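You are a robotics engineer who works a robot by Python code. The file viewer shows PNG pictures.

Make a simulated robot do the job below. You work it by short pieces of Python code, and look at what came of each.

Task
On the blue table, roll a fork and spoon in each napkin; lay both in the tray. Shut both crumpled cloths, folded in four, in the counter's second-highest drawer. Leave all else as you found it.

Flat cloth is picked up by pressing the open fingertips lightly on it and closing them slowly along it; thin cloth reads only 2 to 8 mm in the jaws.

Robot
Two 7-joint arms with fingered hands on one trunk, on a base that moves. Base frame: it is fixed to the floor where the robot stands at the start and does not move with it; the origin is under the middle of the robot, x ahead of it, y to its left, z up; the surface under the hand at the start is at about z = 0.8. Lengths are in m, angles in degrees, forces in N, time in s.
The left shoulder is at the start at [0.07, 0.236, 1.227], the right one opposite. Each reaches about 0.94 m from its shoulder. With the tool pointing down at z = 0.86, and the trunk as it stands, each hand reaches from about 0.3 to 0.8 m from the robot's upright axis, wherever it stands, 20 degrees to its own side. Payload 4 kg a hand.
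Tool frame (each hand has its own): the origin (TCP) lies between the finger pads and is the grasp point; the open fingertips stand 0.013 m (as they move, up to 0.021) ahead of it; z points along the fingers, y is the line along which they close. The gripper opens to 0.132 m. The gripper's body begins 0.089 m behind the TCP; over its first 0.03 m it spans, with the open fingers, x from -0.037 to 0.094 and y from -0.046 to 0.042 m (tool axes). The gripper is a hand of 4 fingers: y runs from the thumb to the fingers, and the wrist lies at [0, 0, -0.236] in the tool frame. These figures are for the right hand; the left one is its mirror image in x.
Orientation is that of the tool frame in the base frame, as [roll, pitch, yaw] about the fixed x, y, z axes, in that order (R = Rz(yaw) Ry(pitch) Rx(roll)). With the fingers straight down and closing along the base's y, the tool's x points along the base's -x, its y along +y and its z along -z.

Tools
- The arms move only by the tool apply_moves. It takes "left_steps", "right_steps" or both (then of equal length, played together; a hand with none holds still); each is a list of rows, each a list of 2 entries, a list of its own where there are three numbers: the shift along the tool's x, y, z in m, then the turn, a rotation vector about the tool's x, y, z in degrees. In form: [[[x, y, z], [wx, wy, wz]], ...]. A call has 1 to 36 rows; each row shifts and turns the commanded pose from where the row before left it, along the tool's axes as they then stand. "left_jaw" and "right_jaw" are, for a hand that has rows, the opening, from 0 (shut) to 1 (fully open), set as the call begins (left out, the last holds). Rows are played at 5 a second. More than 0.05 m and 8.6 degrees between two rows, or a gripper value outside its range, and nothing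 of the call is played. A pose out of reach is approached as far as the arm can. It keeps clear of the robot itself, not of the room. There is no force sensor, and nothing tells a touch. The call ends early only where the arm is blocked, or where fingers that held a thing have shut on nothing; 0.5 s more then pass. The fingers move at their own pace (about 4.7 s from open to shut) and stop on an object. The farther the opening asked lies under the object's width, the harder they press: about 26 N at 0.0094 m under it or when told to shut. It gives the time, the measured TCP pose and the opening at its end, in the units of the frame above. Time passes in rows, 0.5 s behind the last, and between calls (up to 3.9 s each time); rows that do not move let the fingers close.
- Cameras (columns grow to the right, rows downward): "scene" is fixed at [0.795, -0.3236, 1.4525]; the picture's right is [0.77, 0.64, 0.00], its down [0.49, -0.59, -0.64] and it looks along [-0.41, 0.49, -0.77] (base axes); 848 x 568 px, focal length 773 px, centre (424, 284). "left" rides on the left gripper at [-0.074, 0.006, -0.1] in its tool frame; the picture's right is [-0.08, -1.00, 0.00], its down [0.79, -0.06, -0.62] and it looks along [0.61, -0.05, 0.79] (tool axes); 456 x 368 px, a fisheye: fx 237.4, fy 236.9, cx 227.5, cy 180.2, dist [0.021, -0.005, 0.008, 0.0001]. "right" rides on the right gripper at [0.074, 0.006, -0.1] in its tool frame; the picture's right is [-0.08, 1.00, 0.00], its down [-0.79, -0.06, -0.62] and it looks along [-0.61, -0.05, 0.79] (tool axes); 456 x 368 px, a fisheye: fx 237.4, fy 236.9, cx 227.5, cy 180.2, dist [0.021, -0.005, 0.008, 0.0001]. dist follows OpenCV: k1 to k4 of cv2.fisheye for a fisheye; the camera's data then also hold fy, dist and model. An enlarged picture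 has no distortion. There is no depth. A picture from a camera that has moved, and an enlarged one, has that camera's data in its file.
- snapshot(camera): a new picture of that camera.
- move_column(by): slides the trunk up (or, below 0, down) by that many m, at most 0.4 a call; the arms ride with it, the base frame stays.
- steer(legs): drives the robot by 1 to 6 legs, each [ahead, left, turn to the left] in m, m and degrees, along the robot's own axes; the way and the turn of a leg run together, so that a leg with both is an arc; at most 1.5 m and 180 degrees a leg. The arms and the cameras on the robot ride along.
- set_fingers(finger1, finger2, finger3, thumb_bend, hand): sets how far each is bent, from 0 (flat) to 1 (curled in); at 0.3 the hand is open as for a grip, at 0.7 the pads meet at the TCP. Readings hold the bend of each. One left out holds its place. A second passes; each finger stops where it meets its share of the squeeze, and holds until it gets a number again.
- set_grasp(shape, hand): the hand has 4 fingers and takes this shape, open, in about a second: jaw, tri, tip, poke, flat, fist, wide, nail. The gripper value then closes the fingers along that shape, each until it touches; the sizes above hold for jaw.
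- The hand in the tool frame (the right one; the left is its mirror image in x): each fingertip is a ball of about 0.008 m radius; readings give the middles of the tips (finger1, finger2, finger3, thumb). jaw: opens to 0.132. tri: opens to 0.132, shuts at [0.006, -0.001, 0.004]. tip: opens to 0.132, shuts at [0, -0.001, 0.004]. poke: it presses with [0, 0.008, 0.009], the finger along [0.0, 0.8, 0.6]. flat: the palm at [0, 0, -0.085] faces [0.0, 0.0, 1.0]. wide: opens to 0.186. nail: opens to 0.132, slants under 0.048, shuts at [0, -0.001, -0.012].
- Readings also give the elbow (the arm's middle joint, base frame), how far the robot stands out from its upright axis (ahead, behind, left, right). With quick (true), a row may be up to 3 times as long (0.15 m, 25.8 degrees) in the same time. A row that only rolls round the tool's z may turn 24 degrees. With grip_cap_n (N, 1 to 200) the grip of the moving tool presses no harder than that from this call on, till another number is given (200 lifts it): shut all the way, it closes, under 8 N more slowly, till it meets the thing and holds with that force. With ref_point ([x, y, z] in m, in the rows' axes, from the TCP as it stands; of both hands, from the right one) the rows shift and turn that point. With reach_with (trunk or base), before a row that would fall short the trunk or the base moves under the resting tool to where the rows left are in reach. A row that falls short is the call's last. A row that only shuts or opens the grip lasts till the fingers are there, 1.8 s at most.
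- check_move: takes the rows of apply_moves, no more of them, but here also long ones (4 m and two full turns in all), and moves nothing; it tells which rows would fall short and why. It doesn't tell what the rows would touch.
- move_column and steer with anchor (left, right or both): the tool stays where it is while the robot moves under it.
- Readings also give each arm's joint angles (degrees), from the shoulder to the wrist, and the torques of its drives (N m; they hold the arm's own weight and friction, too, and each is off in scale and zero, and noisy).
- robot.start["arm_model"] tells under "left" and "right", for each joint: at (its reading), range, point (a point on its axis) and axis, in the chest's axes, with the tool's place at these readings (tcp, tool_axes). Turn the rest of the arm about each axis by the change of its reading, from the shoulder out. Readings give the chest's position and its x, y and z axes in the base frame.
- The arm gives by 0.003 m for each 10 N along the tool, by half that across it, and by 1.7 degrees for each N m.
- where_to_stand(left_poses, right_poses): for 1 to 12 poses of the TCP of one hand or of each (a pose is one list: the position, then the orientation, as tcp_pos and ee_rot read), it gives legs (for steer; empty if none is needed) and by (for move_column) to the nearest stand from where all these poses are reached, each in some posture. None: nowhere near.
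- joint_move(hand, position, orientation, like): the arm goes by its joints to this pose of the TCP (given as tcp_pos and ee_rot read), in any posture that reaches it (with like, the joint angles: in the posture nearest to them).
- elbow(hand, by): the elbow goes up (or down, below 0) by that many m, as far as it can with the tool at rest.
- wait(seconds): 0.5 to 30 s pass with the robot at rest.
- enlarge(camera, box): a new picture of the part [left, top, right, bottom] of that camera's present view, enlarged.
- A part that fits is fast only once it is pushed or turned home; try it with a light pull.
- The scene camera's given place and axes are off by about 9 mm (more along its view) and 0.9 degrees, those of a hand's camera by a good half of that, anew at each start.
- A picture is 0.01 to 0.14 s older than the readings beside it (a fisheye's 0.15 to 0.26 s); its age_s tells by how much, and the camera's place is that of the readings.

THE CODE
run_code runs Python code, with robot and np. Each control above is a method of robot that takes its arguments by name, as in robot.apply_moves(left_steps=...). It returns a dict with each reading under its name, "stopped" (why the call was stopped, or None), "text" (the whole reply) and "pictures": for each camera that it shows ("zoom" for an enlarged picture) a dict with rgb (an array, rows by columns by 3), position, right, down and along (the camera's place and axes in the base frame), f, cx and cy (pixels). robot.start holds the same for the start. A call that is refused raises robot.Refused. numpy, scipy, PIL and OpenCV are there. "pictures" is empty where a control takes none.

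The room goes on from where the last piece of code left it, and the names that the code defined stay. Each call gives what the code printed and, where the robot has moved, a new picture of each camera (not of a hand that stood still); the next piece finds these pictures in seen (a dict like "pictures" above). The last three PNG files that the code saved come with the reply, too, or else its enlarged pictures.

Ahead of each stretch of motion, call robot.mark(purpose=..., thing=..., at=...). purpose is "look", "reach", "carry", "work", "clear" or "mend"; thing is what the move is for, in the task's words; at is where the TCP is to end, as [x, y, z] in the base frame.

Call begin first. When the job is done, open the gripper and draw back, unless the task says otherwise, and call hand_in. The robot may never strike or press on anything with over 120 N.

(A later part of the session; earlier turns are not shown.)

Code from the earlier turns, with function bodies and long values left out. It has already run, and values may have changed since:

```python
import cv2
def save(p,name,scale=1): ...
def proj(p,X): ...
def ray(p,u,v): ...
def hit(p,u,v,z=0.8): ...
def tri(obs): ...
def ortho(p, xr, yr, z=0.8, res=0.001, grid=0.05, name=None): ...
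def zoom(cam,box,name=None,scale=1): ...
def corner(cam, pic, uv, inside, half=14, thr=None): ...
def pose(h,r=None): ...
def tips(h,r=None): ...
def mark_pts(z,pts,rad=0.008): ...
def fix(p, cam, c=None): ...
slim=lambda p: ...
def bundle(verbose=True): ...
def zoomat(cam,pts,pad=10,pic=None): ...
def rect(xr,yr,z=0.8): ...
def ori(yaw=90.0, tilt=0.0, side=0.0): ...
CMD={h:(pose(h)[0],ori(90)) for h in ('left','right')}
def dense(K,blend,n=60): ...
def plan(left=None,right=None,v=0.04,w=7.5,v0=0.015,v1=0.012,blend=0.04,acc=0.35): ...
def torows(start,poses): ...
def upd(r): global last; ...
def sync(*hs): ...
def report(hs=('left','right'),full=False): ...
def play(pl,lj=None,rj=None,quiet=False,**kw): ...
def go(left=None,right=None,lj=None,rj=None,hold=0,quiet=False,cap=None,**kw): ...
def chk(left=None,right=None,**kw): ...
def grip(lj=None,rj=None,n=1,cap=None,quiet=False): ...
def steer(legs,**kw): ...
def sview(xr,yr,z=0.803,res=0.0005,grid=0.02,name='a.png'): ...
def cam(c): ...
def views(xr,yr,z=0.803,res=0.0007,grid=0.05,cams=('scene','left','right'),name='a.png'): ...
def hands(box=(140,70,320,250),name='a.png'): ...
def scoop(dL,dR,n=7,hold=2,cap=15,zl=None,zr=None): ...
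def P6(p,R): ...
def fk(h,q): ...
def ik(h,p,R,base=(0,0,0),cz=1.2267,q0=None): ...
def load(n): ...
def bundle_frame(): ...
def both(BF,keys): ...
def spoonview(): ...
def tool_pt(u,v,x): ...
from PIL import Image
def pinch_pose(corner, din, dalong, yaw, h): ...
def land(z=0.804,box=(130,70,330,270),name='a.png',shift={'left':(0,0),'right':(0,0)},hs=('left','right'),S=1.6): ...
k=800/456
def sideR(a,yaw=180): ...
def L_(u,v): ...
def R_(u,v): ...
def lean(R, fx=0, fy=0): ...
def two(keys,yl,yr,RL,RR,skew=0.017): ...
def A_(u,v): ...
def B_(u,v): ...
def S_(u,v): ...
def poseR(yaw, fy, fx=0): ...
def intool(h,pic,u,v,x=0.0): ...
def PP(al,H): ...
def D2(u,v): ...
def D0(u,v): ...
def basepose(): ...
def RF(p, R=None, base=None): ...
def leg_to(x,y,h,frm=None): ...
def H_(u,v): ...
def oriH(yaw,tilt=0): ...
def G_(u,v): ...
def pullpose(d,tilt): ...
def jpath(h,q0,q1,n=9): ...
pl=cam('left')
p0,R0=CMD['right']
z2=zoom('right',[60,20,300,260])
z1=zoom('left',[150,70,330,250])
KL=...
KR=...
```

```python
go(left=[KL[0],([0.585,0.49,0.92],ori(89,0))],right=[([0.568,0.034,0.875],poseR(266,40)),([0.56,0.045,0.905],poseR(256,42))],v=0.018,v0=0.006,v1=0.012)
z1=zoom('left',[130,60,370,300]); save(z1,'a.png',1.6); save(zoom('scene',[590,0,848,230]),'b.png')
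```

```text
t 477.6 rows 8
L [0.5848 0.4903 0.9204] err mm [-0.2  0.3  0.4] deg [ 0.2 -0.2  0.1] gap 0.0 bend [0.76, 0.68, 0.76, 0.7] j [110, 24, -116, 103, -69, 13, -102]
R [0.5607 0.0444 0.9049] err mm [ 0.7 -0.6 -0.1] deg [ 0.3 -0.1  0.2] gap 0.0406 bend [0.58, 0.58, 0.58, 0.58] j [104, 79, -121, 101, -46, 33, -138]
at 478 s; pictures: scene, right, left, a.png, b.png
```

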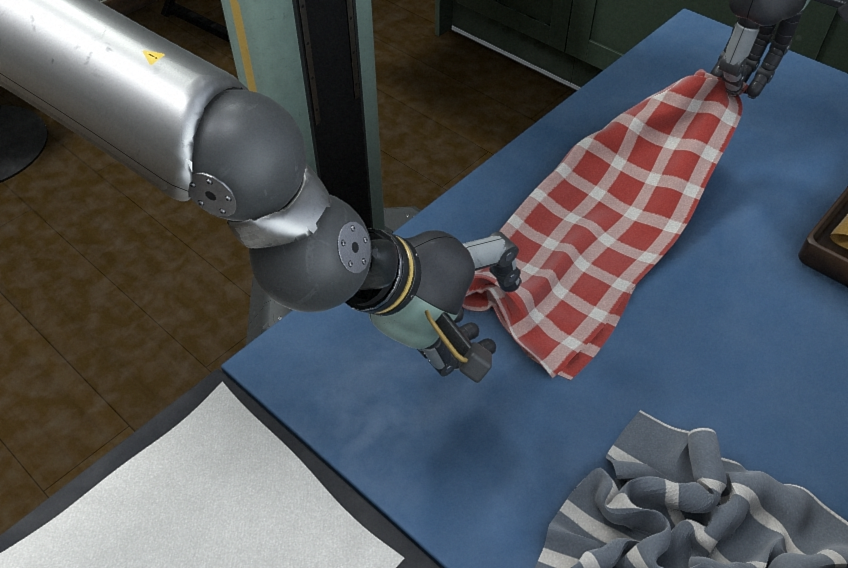

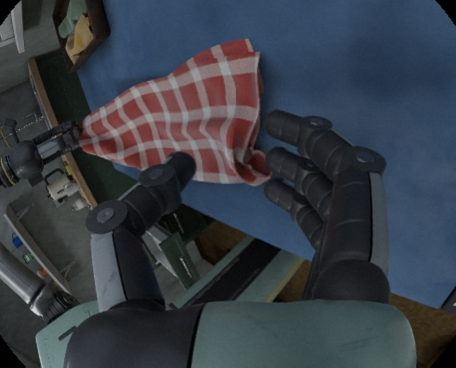

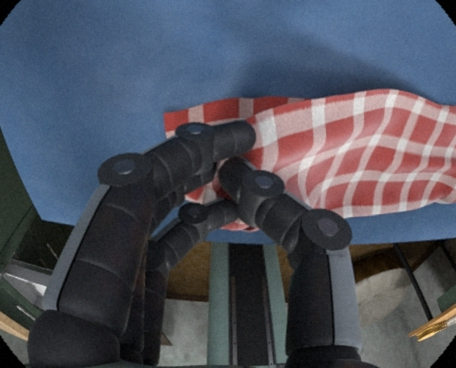

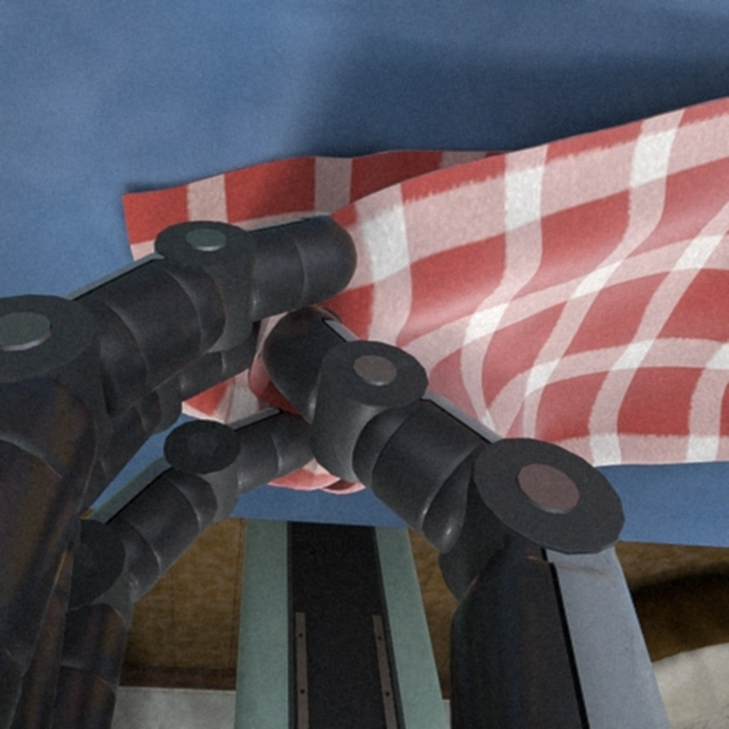

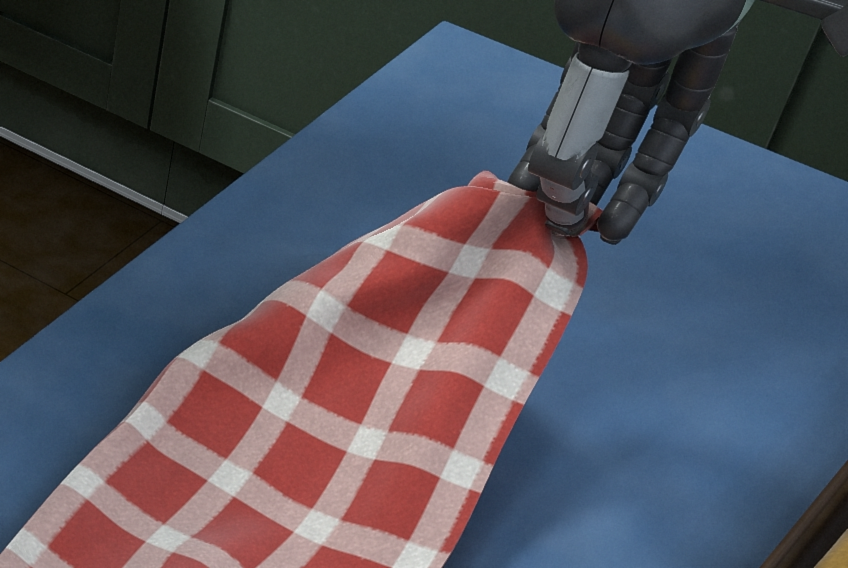

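```python
robot.mark(purpose='mend',thing='red checked cloth, hang it open',at=[0.505,0.535,1.315])
chk(left=KL[1:],right=KR[1:],v=0.025)
go(left=KL[1:],right=KR[1:],rj=0.25,v=0.025,v0=0.012,v1=0.008)
upd(robot.wait(seconds=0.5))
```

```text
19 rows: every row is in reach
left fingertips at the last pose, as now bent (base frame): [[0.527, 0.529, 1.315], [0.504, 0.545, 1.308], [0.481, 0.531, 1.314], [0.504, 0.528, 1.312]]
right fingertips at the last pose, as now bent (base frame): [[0.473, 0.298, 0.956], [0.472, 0.304, 0.979], [0.472, 0.31, 1.001], [0.529, 0.302, 0.979]]
t 482.2 rows 20
L [0.5038 0.5354 1.3155] err mm [-1.2  0.4  0.5] deg [0.2 0.1 0.1] gap 0.0 bend [0.76, 0.68, 0.76, 0.7] j [170, 13, -138, 94, -78, 73, -128]
R [0.5003 0.2991 0.9798] err mm [ 0.3 -0.9 -0.2] deg [ 0.1 -0.   0. ] gap 0.0325 bend [0.6, 0.6, 0.6, 0.6] j [76, 70, -102, 118, -12, 36, -33]
at 483 s; pictures: scene, right, left
```

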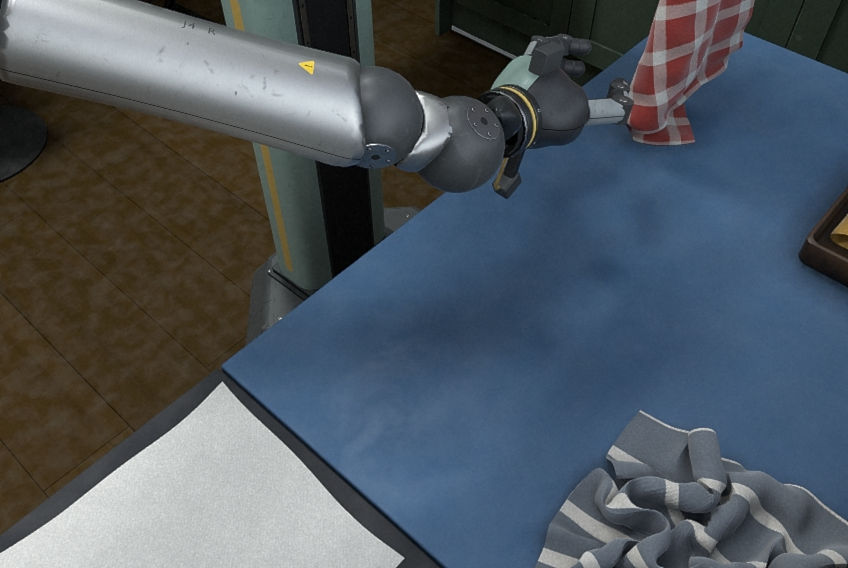

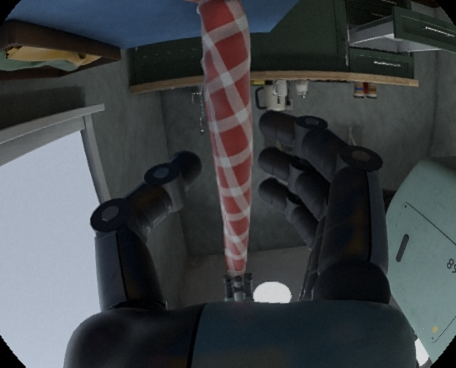

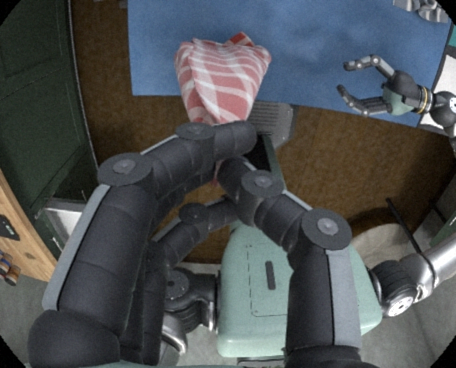

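```python
zs=zoom('scene',[610,0,790,160]); save(zs,'b.png',1.5)
z1=zoom('left',[160,15,285,140]); z2=zoom('right',[160,0,300,140])
im=np.concatenate([cv2.resize(z['rgb'],(800,800),interpolation=cv2.INTER_CUBIC) for z in (z1,z2)],1); Image.fromarray(im).save('a.png')
```

```text
at 485 s; pictures: b.png, a.png
```

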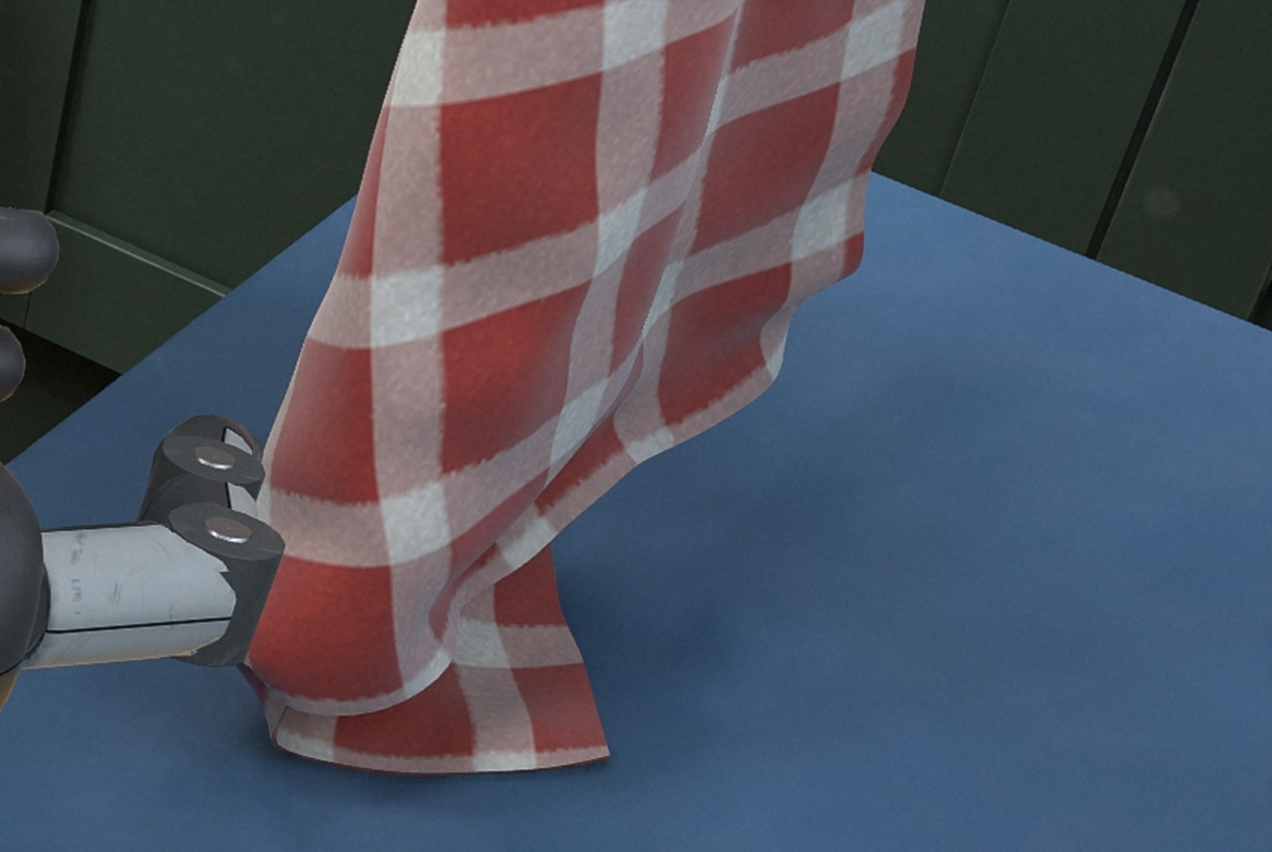

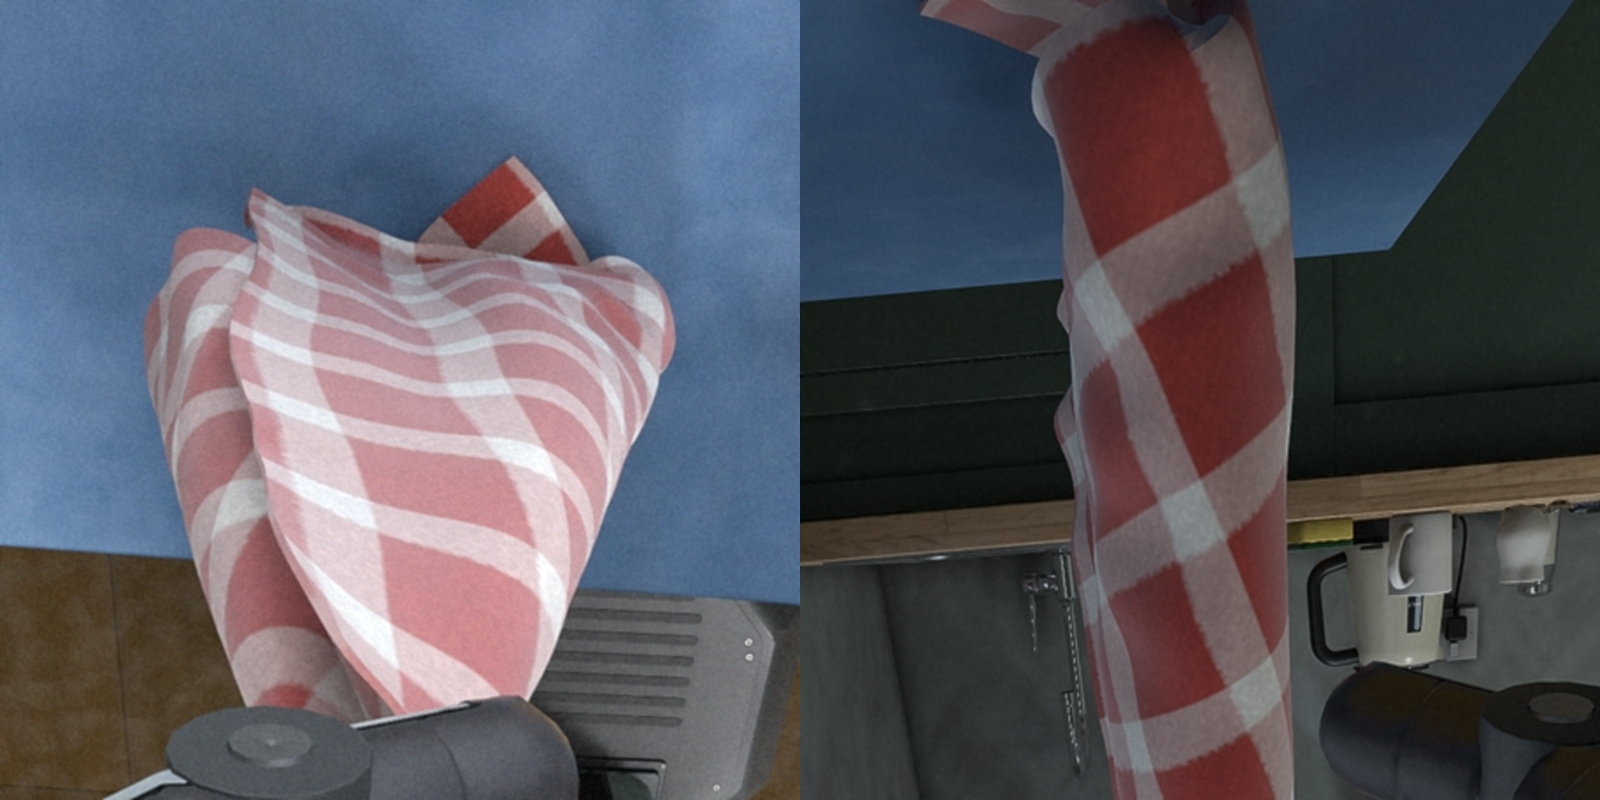

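```python
print(tri([(z1,255/k,188/k),(zs,858/1.5,270/1.5)]))
KL=[([0.515,0.525,1.325],ori(133,0)),([0.525,0.515,1.33],ori(178,0)),([0.535,0.505,1.33],ori(223,0)),([0.545,0.50,1.33],ori(268,0))]
chk(left=KL,w=7.5)
```

```text
(array([0.5499, 0.6084, 0.8727]), [0.008432689136108267, 0.008431313233676553])
24 rows: every row is in reach
left fingertips at the last pose, as now bent (base frame): [[0.521, 0.507, 1.329], [0.544, 0.491, 1.323], [0.567, 0.505, 1.329], [0.544, 0.508, 1.327]]
at 485 s; pictures: scene
```

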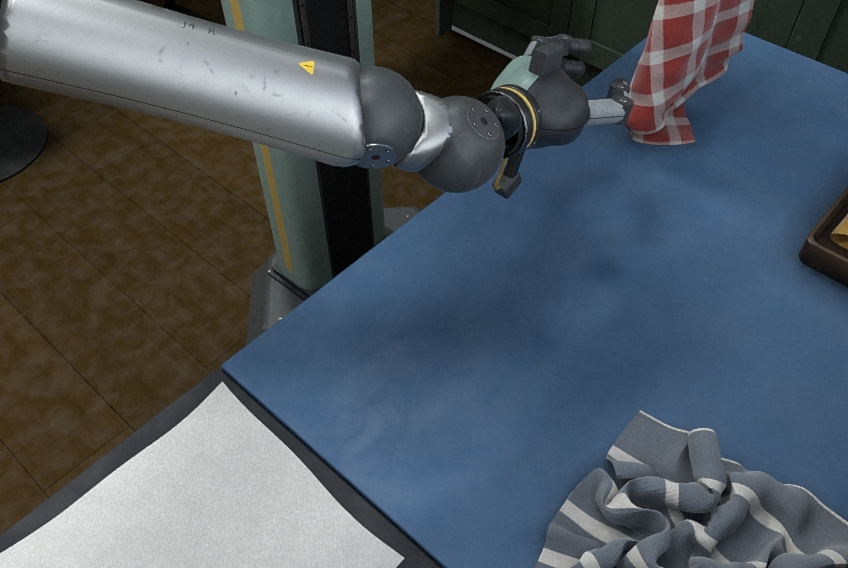

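```python
go(left=KL,w=7.5)
upd(robot.wait(seconds=0.5))
```

```text
t 490.4 rows 24
L [0.5445 0.4996 1.3308] err mm [-0.5 -0.4  0.8] deg [ 0.1 -0.  -0.3] gap 0.0 bend [0.76, 0.67, 0.76, 0.7] j [166, 1, -145, 81, -76, 81, 47]
at 491 s; pictures: scene, left
```

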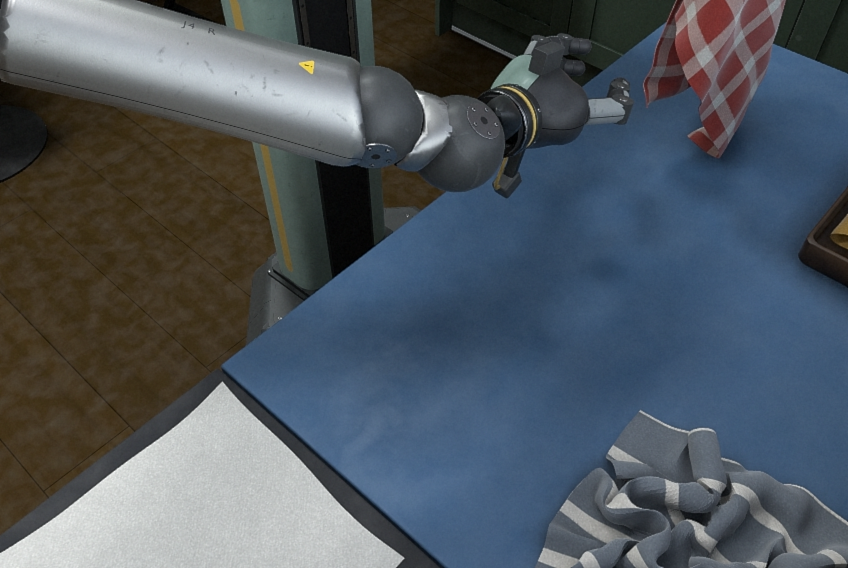

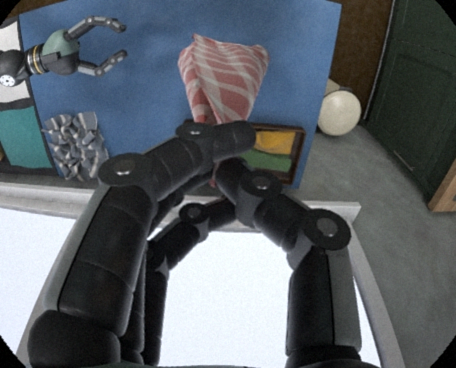

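```python
zs=zoom('scene',[620,0,800,165]); save(zs,'b.png',1.5)
z1=zoom('left',[160,15,285,140]); z2=zoom('right',[140,0,280,140])
im=np.concatenate([cv2.resize(z['rgb'],(800,800),interpolation=cv2.INTER_CUBIC) for z in (z1,z2)],1); Image.fromarray(im).save('a.png')
```

```text
at 492 s; pictures: b.png, a.png
```

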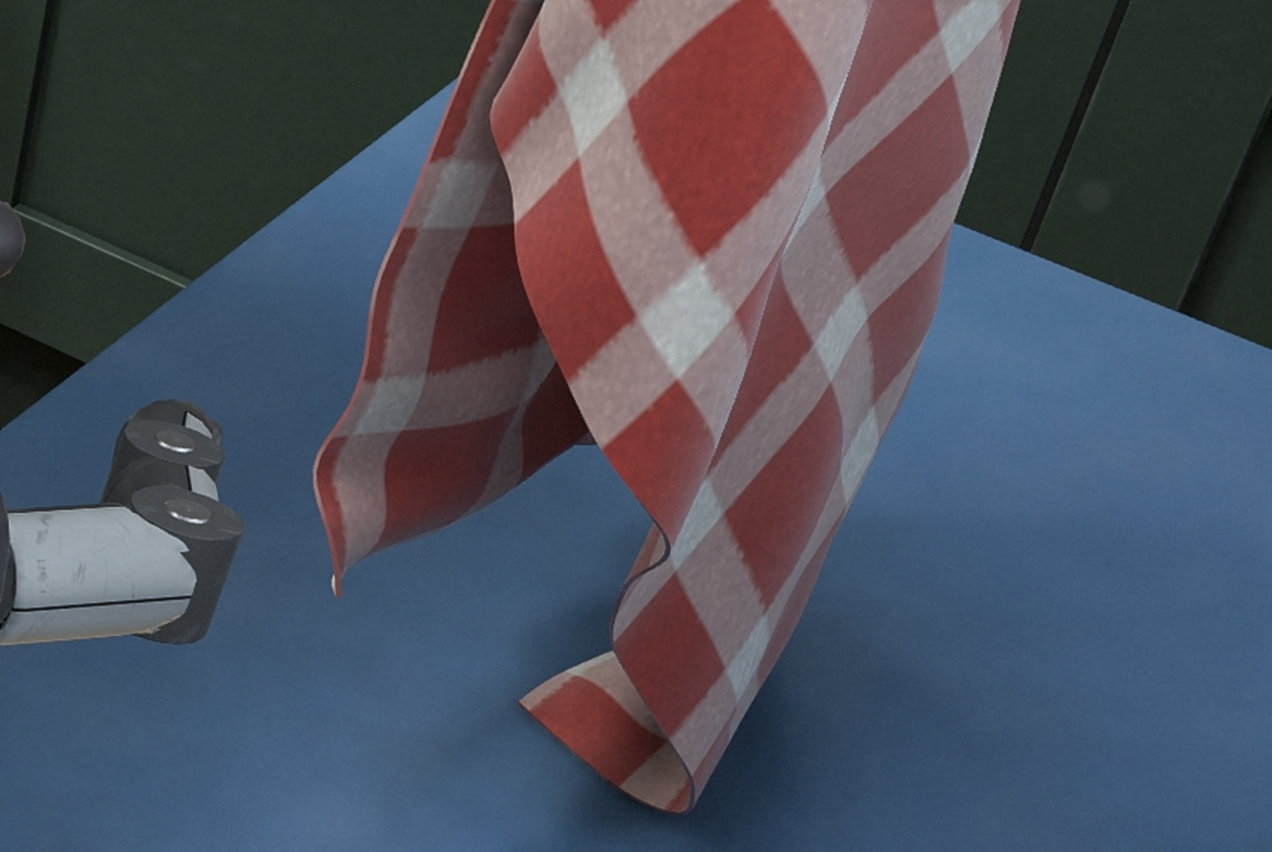

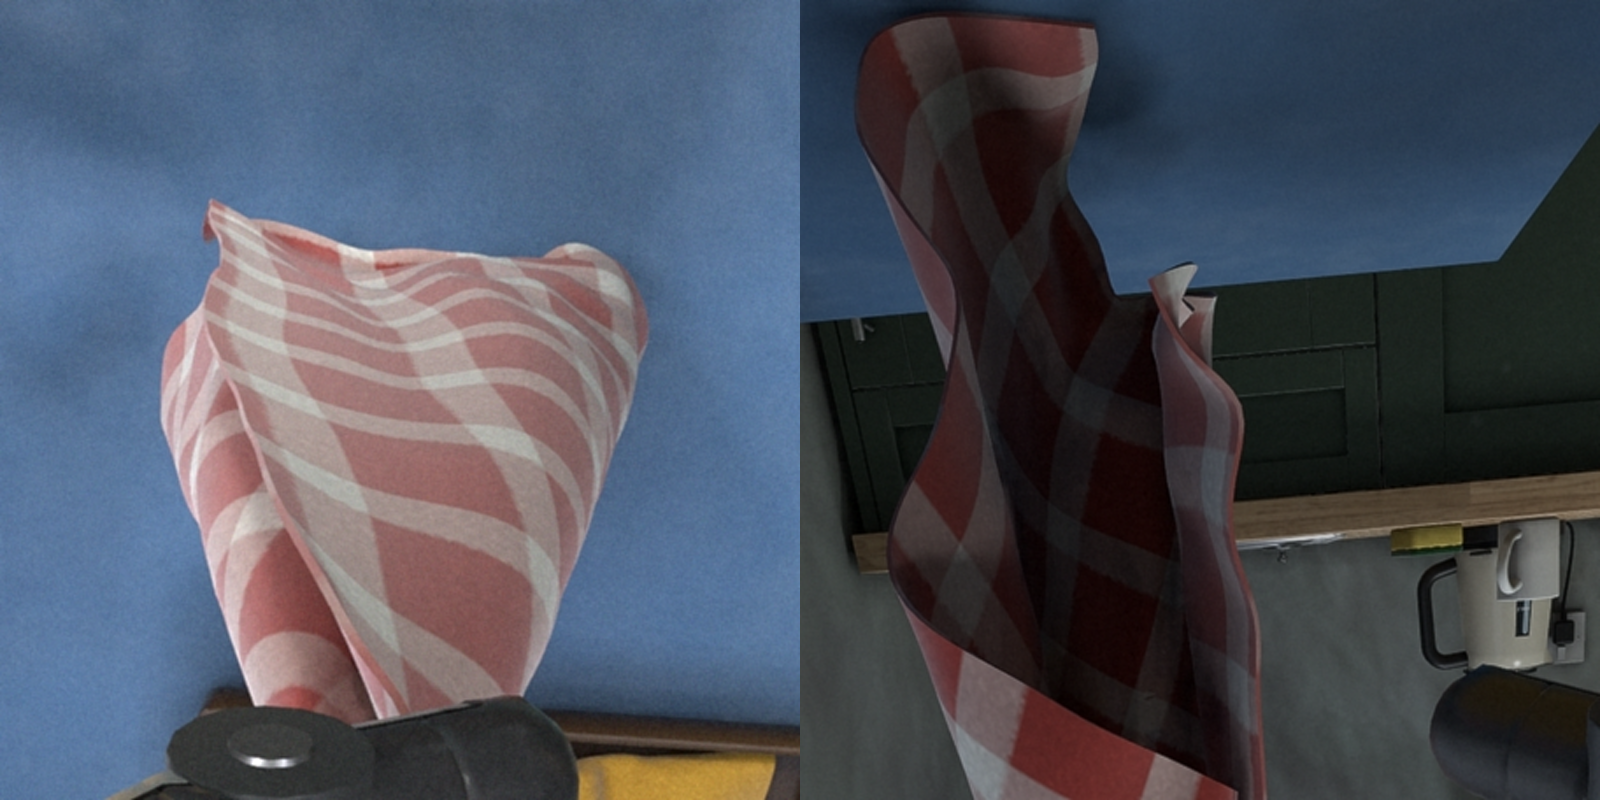

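```python
def S_(u,v): return (zs,u/1.5,v/1.5)
def L_(u,v): return (z1,u/k,v/k)
def R_(u,v): return (z2,(u-800)/k,v/k)
print('corner',tri([S_(338,595),R_(1152,280)]),tri([L_(205,240),R_(1152,280)]))
print('edge',tri([S_(316,470),R_(1243,410)]),tri([L_(212,200),R_(1243,410)]))
print('stripe1',tri([S_(365,378),R_(1230,505)]))
ZR6=z2; ZS6=zs; ZL6=z1
```

```text
corner (array([0.5294, 0.4174, 0.8788]), [0.007057470546675552, 0.007058842298702664]) (array([0.5229, 0.4124, 0.8847]), [0.00026908215640912407, 0.0002788897113934757])
edge (array([0.5142, 0.4216, 0.9031]), [0.0070999419441130085, 0.007101223553806051]) (array([0.508 , 0.4194, 0.9073]), [7.349618971242134e-05, 0.0001002450938621304])
stripe1 (array([0.5178, 0.4308, 0.922 ]), [0.004915643169578068, 0.004917284406150002])
at 492 s; pictures: none, as the robot has not moved
```

```python
KR=[([0.513,0.365,0.922],sideR(76,180)),([0.516,0.435,0.910],sideR(76,180))]
chk(right=KR)
robot.mark(purpose='mend',thing='red checked cloth, hanging corner',at=[0.516,0.435,0.91])
go(right=KR,v=0.018,v1=0.006)
z2=zoom('right',[150,80,310,240]); save(z2,'a.png',1.6); save(zoom('scene',[600,40,740,150]),'b.png')
```

```text
7 rows: every row is in reach
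right fingertips at the last pose, as now bent (base frame): [[0.491, 0.434, 0.886], [0.492, 0.439, 0.908], [0.492, 0.445, 0.931], [0.542, 0.438, 0.909]]
t 494.7 rows 11
R [0.5156 0.4347 0.9093] err mm [-0.4 -0.3 -0.7] deg [-0.1  0.1  0.2] gap 0.0325 bend [0.6, 0.6, 0.6, 0.6] j [66, 47, -102, 108, -4, 22, -34]
at 495 s; pictures: scene, right, a.png, b.png
```

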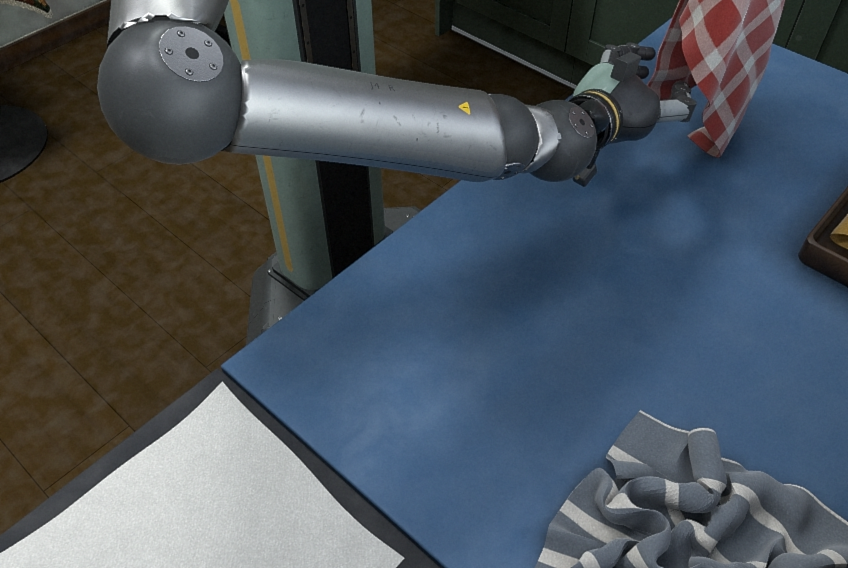

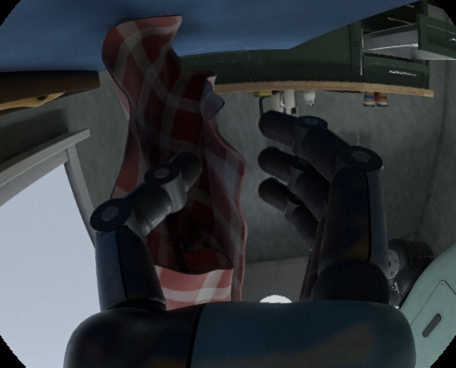

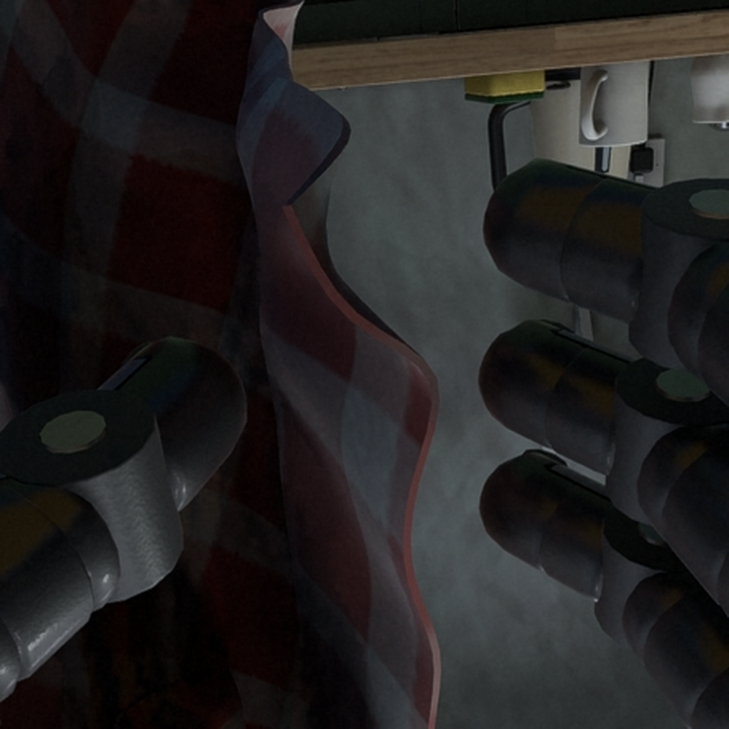

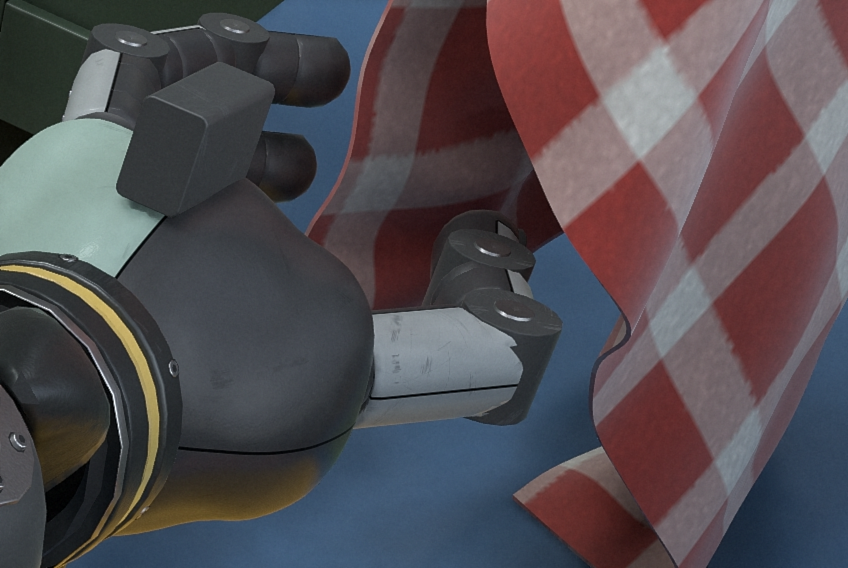

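```python
p,R=pose('right')
for n,a,b in [('corner',(z2,287/1.6,205/1.6),(ZL6,205/k,240/k)),('bulge',(z2,435/1.6,385/1.6),(ZL6,212/k,200/k)),('corner RR',(z2,287/1.6,205/1.6),(ZR6,352/k,280/k)),('stripe RR',(z2,410/1.6,530/1.6),(ZR6,430/k,505/k)),('stripe RR0',(z2,425/1.6,470/1.6),(ZR6,440/k,450/k))]:
    e,res=tri([a,b]); print(n,e,np.round(res[0],4),R.inv().apply(e-p).round(4))
```

```text
corner [0.5207 0.4117 0.8777] 0.0026 [ 0.0362 -0.0051 -0.0146]
bulge [0.5069 0.4181 0.8981] 0.0017 [ 0.0149  0.0088 -0.0134]
corner RR [0.5226 0.4296 0.8805] 0.0028 [ 0.0291 -0.0071  0.0021]
stripe RR [0.5112 0.434  0.924 ] 0.0026 [-0.0141  0.0044 -0.0043]
stripe RR0 [0.5082 0.4296 0.9134] 0.0019 [-0.0027  0.0074 -0.0059]
at 495 s; pictures: none, as the robot has not moved
```

```python
go(right=[([0.517,0.442,0.902],sideR(76,180))],v=0.005,v0=0.004,v1=0.004,quiet=True)
grip(rj=0,n=2,cap=18)
z2=zoom('right',[160,90,300,230]); save(z2,'a.png',1.6)
report(('right','left'),True)
print(np.linalg.norm(pose('left')[0]-pose('right')[0]))
```

```text
t 498.3 rows 2
R [0.5169 0.4412 0.9025] err mm [-0.1 -0.8  0.5] deg [-0.1  0.1  0.2] gap 0.0 bend [0.77, 0.69, 0.75, 0.7] j [66, 46, -102, 107, -4, 22, -35]
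R [0.5169 0.4412 0.9025] err mm [-0.1 -0.8  0.5] deg [-0.1  0.1  0.2] gap 0.0 bend [0.77, 0.69, 0.75, 0.7] j [66, 46, -102, 107, -4, 22, -35]
   tips [[0.0225, -0.0091, 0.001], [-0.0005, 0.0088, 0.0079], [-0.023, -0.004, 0.0016], [0.0001, -0.0061, 0.0033]] tq [17.68, 1.74, 8.08, 3.44, 1.43, 0.47, 0.14]
L [0.5451 0.5005 1.3304] err mm [0.1 0.5 0.4] deg [0.2 0.1 0.1] gap 0.0 bend [0.76, 0.67, 0.76, 0.7] j [167, 1, -146, 82, -73, 81, 50]
   tips [[-0.0235, -0.0061, 0.0009], [-0.0002, 0.0114, 0.0069], [0.0233, -0.0046, 0.001], [0.0002, -0.0058, 0.0028]] tq [12.89, 3.84, 2.17, -7.76, -0.19, -0.03, -0.01]
0.43290892806686265
at 499 s; pictures: scene, right, a.png
```

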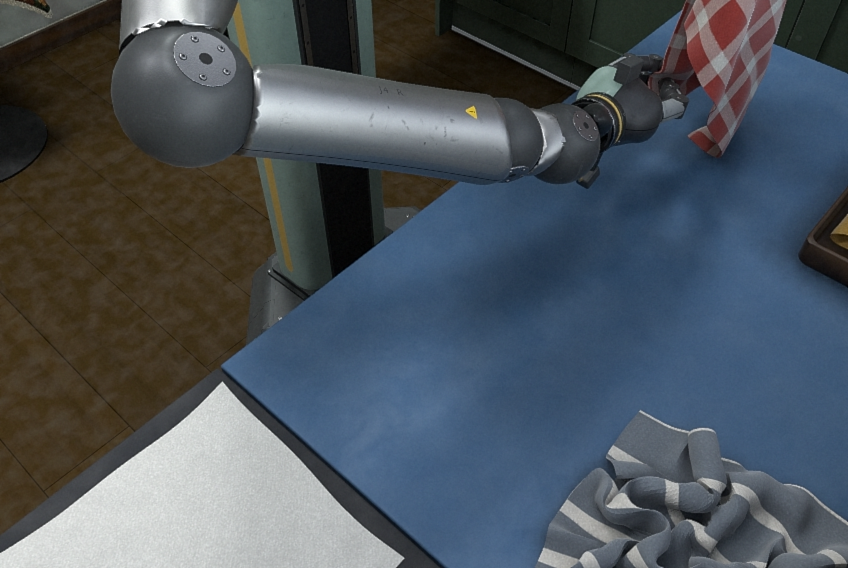

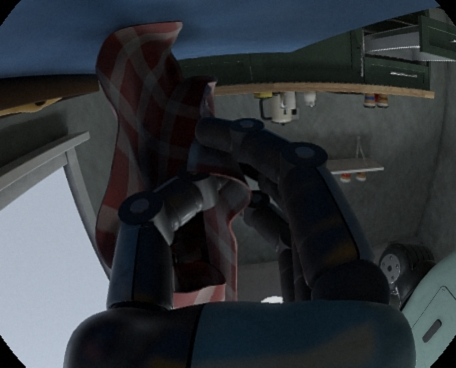

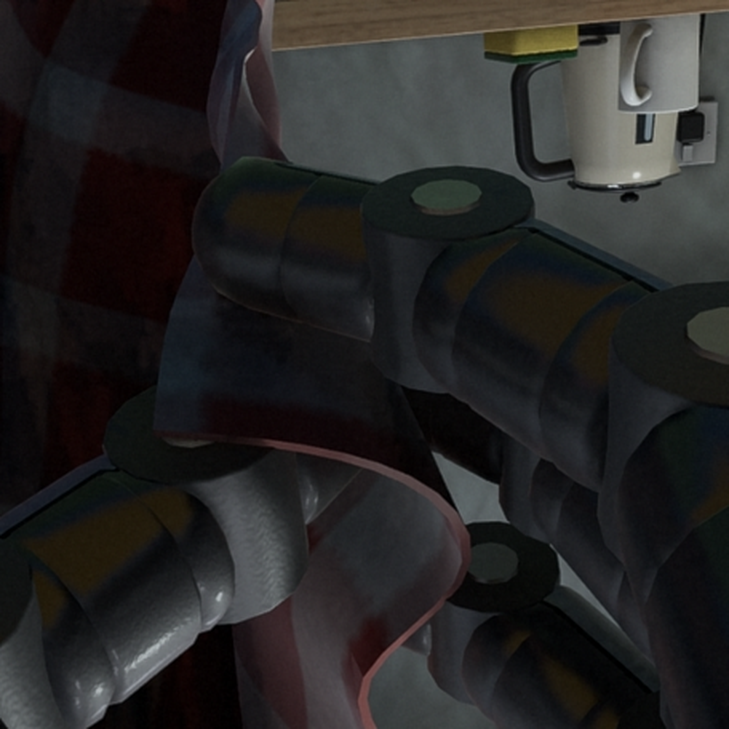

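```python
def frame(cx,cy,ang):
    a=np.radians(ang); return np.array([cx,cy,0.]),np.array([np.cos(a),np.sin(a),0]),np.array([-np.sin(a),np.cos(a),0])
C0,nn,tt=frame(0.645,0.48,-10)
def LR(u,z,half=0.207): 
    c=C0+u*nn+[0,0,z]; return c+half*tt,c-half*tt
Lh,Rh=LR(0,1.17)
KL=[([0.565,0.56,1.315],ori(298,0)),([0.60,0.62,1.275],lean(ori(328,0),8,0)),([0.655,0.668,1.215],lean(ori(358,0),12,0)),(Lh,lean(ori(380,0),10,0))]
KR=[([0.54,0.385,0.965],sideR(60,178)),([0.565,0.325,1.02],sideR(40,175)),([0.595,0.285,1.11],sideR(15,172)),(Rh,ori(170,5))]
print([np.linalg.norm(np.array(a[0])-b[0]).round(3) for a,b in zip(KL,KR)],Lh,Rh)
KL3=[(LR(0,1.12)[0],lean(ori(384,0),8,0)),(LR(-0.033,1.07)[0],lean(ori(386,0),4,0)),(LR(-0.153,0.965)[0],ori(386,0)),(LR(-0.02,0.835)[0],ori(386,0))]
KR3=[(LR(0,1.12)[1],ori(170,4)),(LR(-0.033,1.07)[1],ori(170,2)),(LR(-0.153,0.965)[1],ori(170,0)),(LR(-0.02,0.835)[1],ori(170,-18))]
chk(left=KL+KL3,right=KR+KR3,v=0.05,w=8.4)
```

```text
[np.float64(0.392), np.float64(0.392), np.float64(0.402), np.float64(0.414)] [0.6809 0.6839 1.17  ] [0.6091 0.2761 1.17  ]
25 rows: every row is in reach
left fingertips at the last pose, as now bent (base frame): [[0.666, 0.664, 0.835], [0.671, 0.693, 0.829], [0.647, 0.706, 0.835], [0.656, 0.685, 0.833]]
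right fingertips at the last pose, as now bent (base frame): [[0.594, 0.255, 0.831], [0.58, 0.281, 0.83], [0.597, 0.301, 0.832], [0.594, 0.278, 0.83]]
at 499 s; pictures: scene
```

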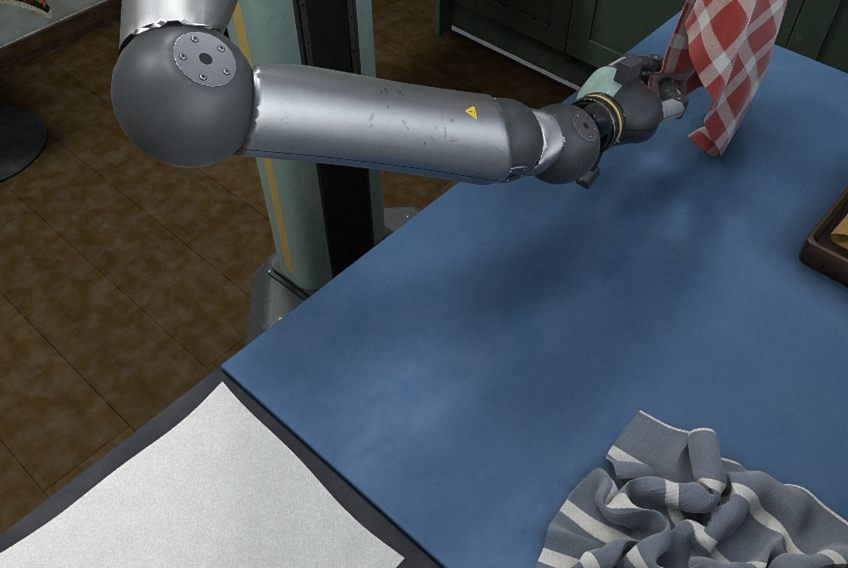

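```python
robot.mark(purpose='work',thing='red checked cloth, spread',at=list(Rh))
go(left=KL,right=KR,v=0.025,w=6.5,v0=0.01,v1=0.008)
z1=zoom('left',[100,40,400,330]); z2=zoom('right',[100,20,390,310])
im=np.concatenate([cv2.resize(z['rgb'],(800,800),interpolation=cv2.INTER_CUBIC) for z in (z1,z2)],1); Image.fromarray(im).save('a.png')
```

```text
t 503.5 rows 19
L [0.681  0.6861 1.1694] err mm [ 0.1  2.2 -0.6] deg [-0.1 -0.2 -0. ] gap 0.0 bend [0.76, 0.67, 0.76, 0.71] j [143, 33, -136, 85, -74, 36, 154]
R [0.6084 0.2779 1.1702] err mm [-0.7  1.8  0.2] deg [0.  0.1 0.1] gap 0.0 bend [0.77, 0.68, 0.76, 0.7] j [142, 16, -121, 93, -73, 43, -11]
at 504 s; pictures: scene, right, left, a.png
```

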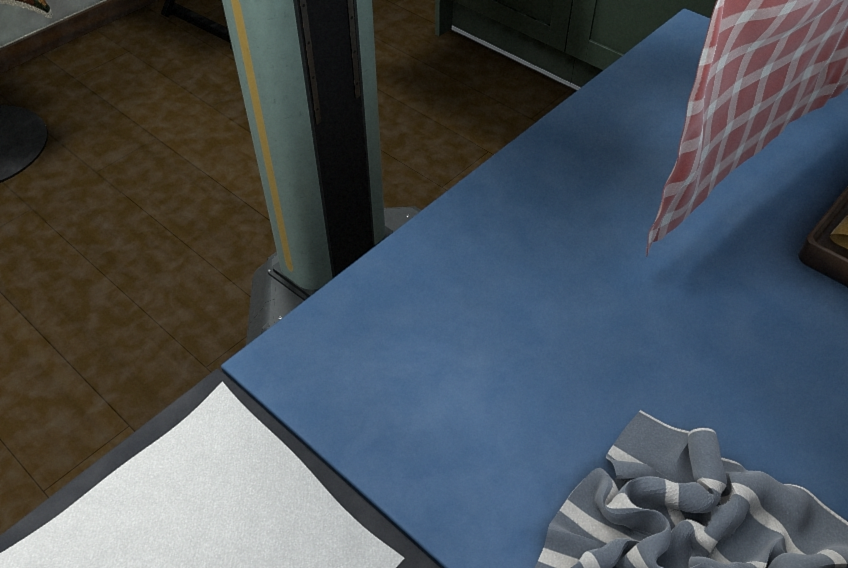

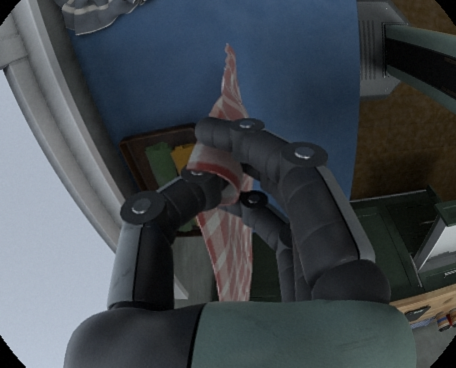

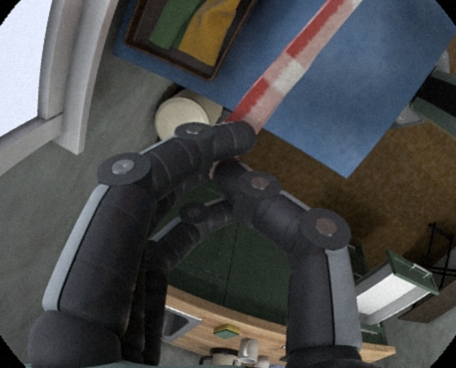

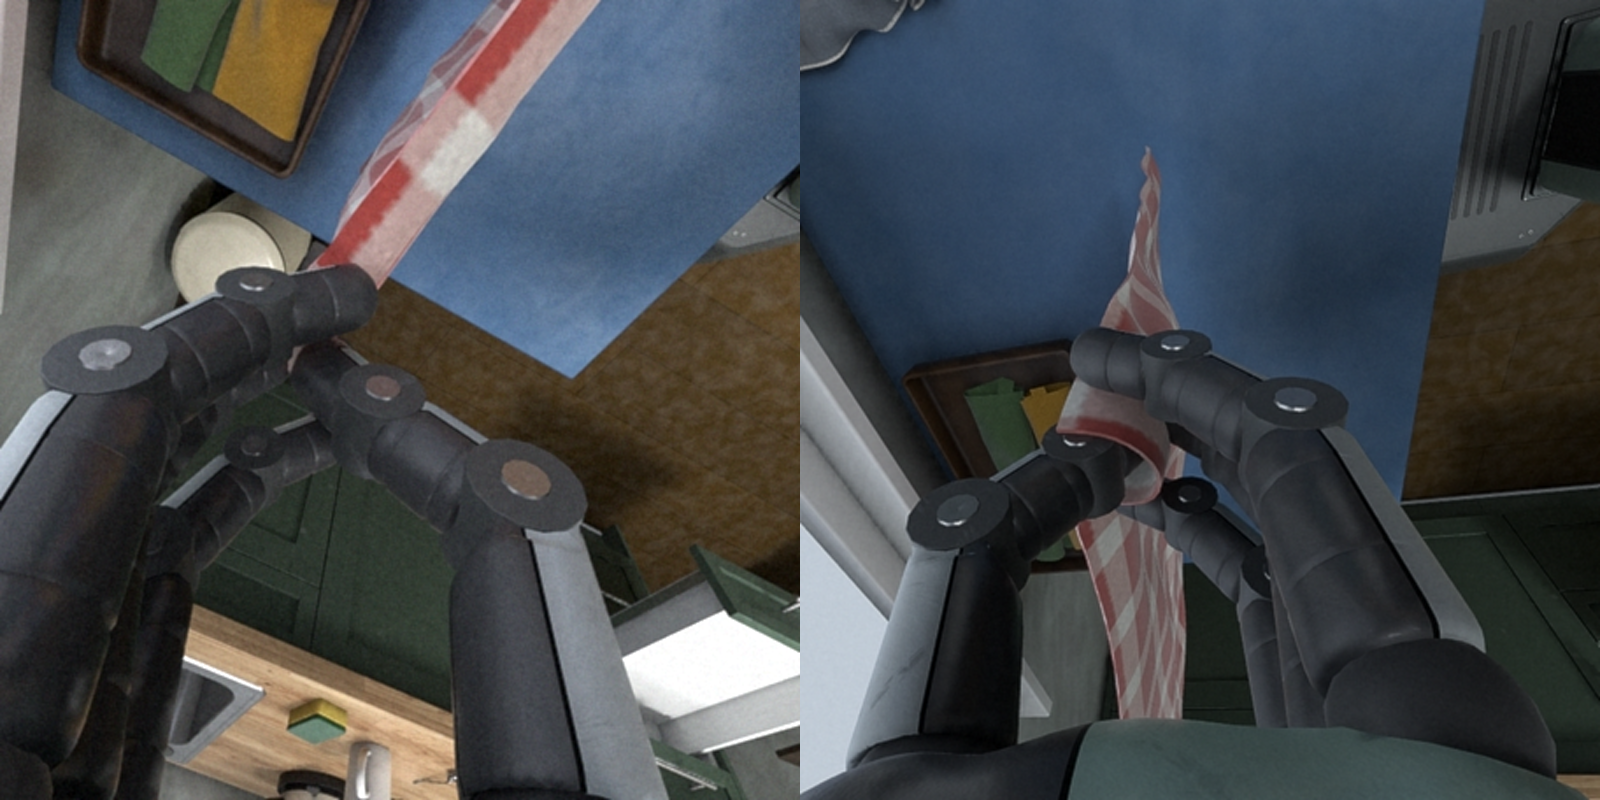

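```python
keys=[(-0.006,1.135),(-0.04,1.088),(-0.168,0.97)]
KL3=[(LR(u,z)[0],lean(ori(yw,0),f,0)) for (u,z),yw,f in zip(keys,(383,386,390),(8,4,0))]
KR3=[(LR(u,z)[1],ori(170,f)) for (u,z),f in zip(keys,(4,2,0))]
chk(left=KL3,right=KR3)
robot.mark(purpose='work',thing='red checked cloth, lay down for first fold',at=list(KR3[-1][0]))
go(left=KL3,right=KR3,v=0.02,v0=0.01,v1=0.008)
views((0.38,0.76),(0.20,0.80),z=0.804,res=0.001,cams=('scene','left','right'),name='a.png')
```

```text
10 rows: left hand would fall short: row 8, 10 (row 8: joint 5, 7 at its end (1 is at the shoulder); short by 0.013 m and 0.0 degrees; another posture of the arm reaches the last pose; with reach_with the robot looks for a place from which the rows are in reach)
left fingertips at the last pose, as now bent (base frame): [[0.522, 0.691, 0.969], [0.526, 0.72, 0.962], [0.5, 0.731, 0.969], [0.512, 0.712, 0.968]]
right fingertips at the last pose, as now bent (base frame): [[0.449, 0.28, 0.969], [0.435, 0.306, 0.961], [0.454, 0.326, 0.968], [0.447, 0.304, 0.968]]
t 509.2 rows 15
L [0.5393 0.713  0.9914] err mm [23.8 -0.  21.4] deg [-0.1 -1.1 -1.3] gap 0.0 bend [0.76, 0.66, 0.76, 0.71] j [122, 60, -117, 116, -84, 14, 173]
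R [0.46   0.3028 0.9855] err mm [16.4 -2.5 15.5] deg [-0.1 -0.4  0.3] gap 0.0 bend [0.77, 0.68, 0.76, 0.7] j [126, 22, -115, 128, -62, 19, 22]
at 510 s; pictures: scene, right, left, a.png
```

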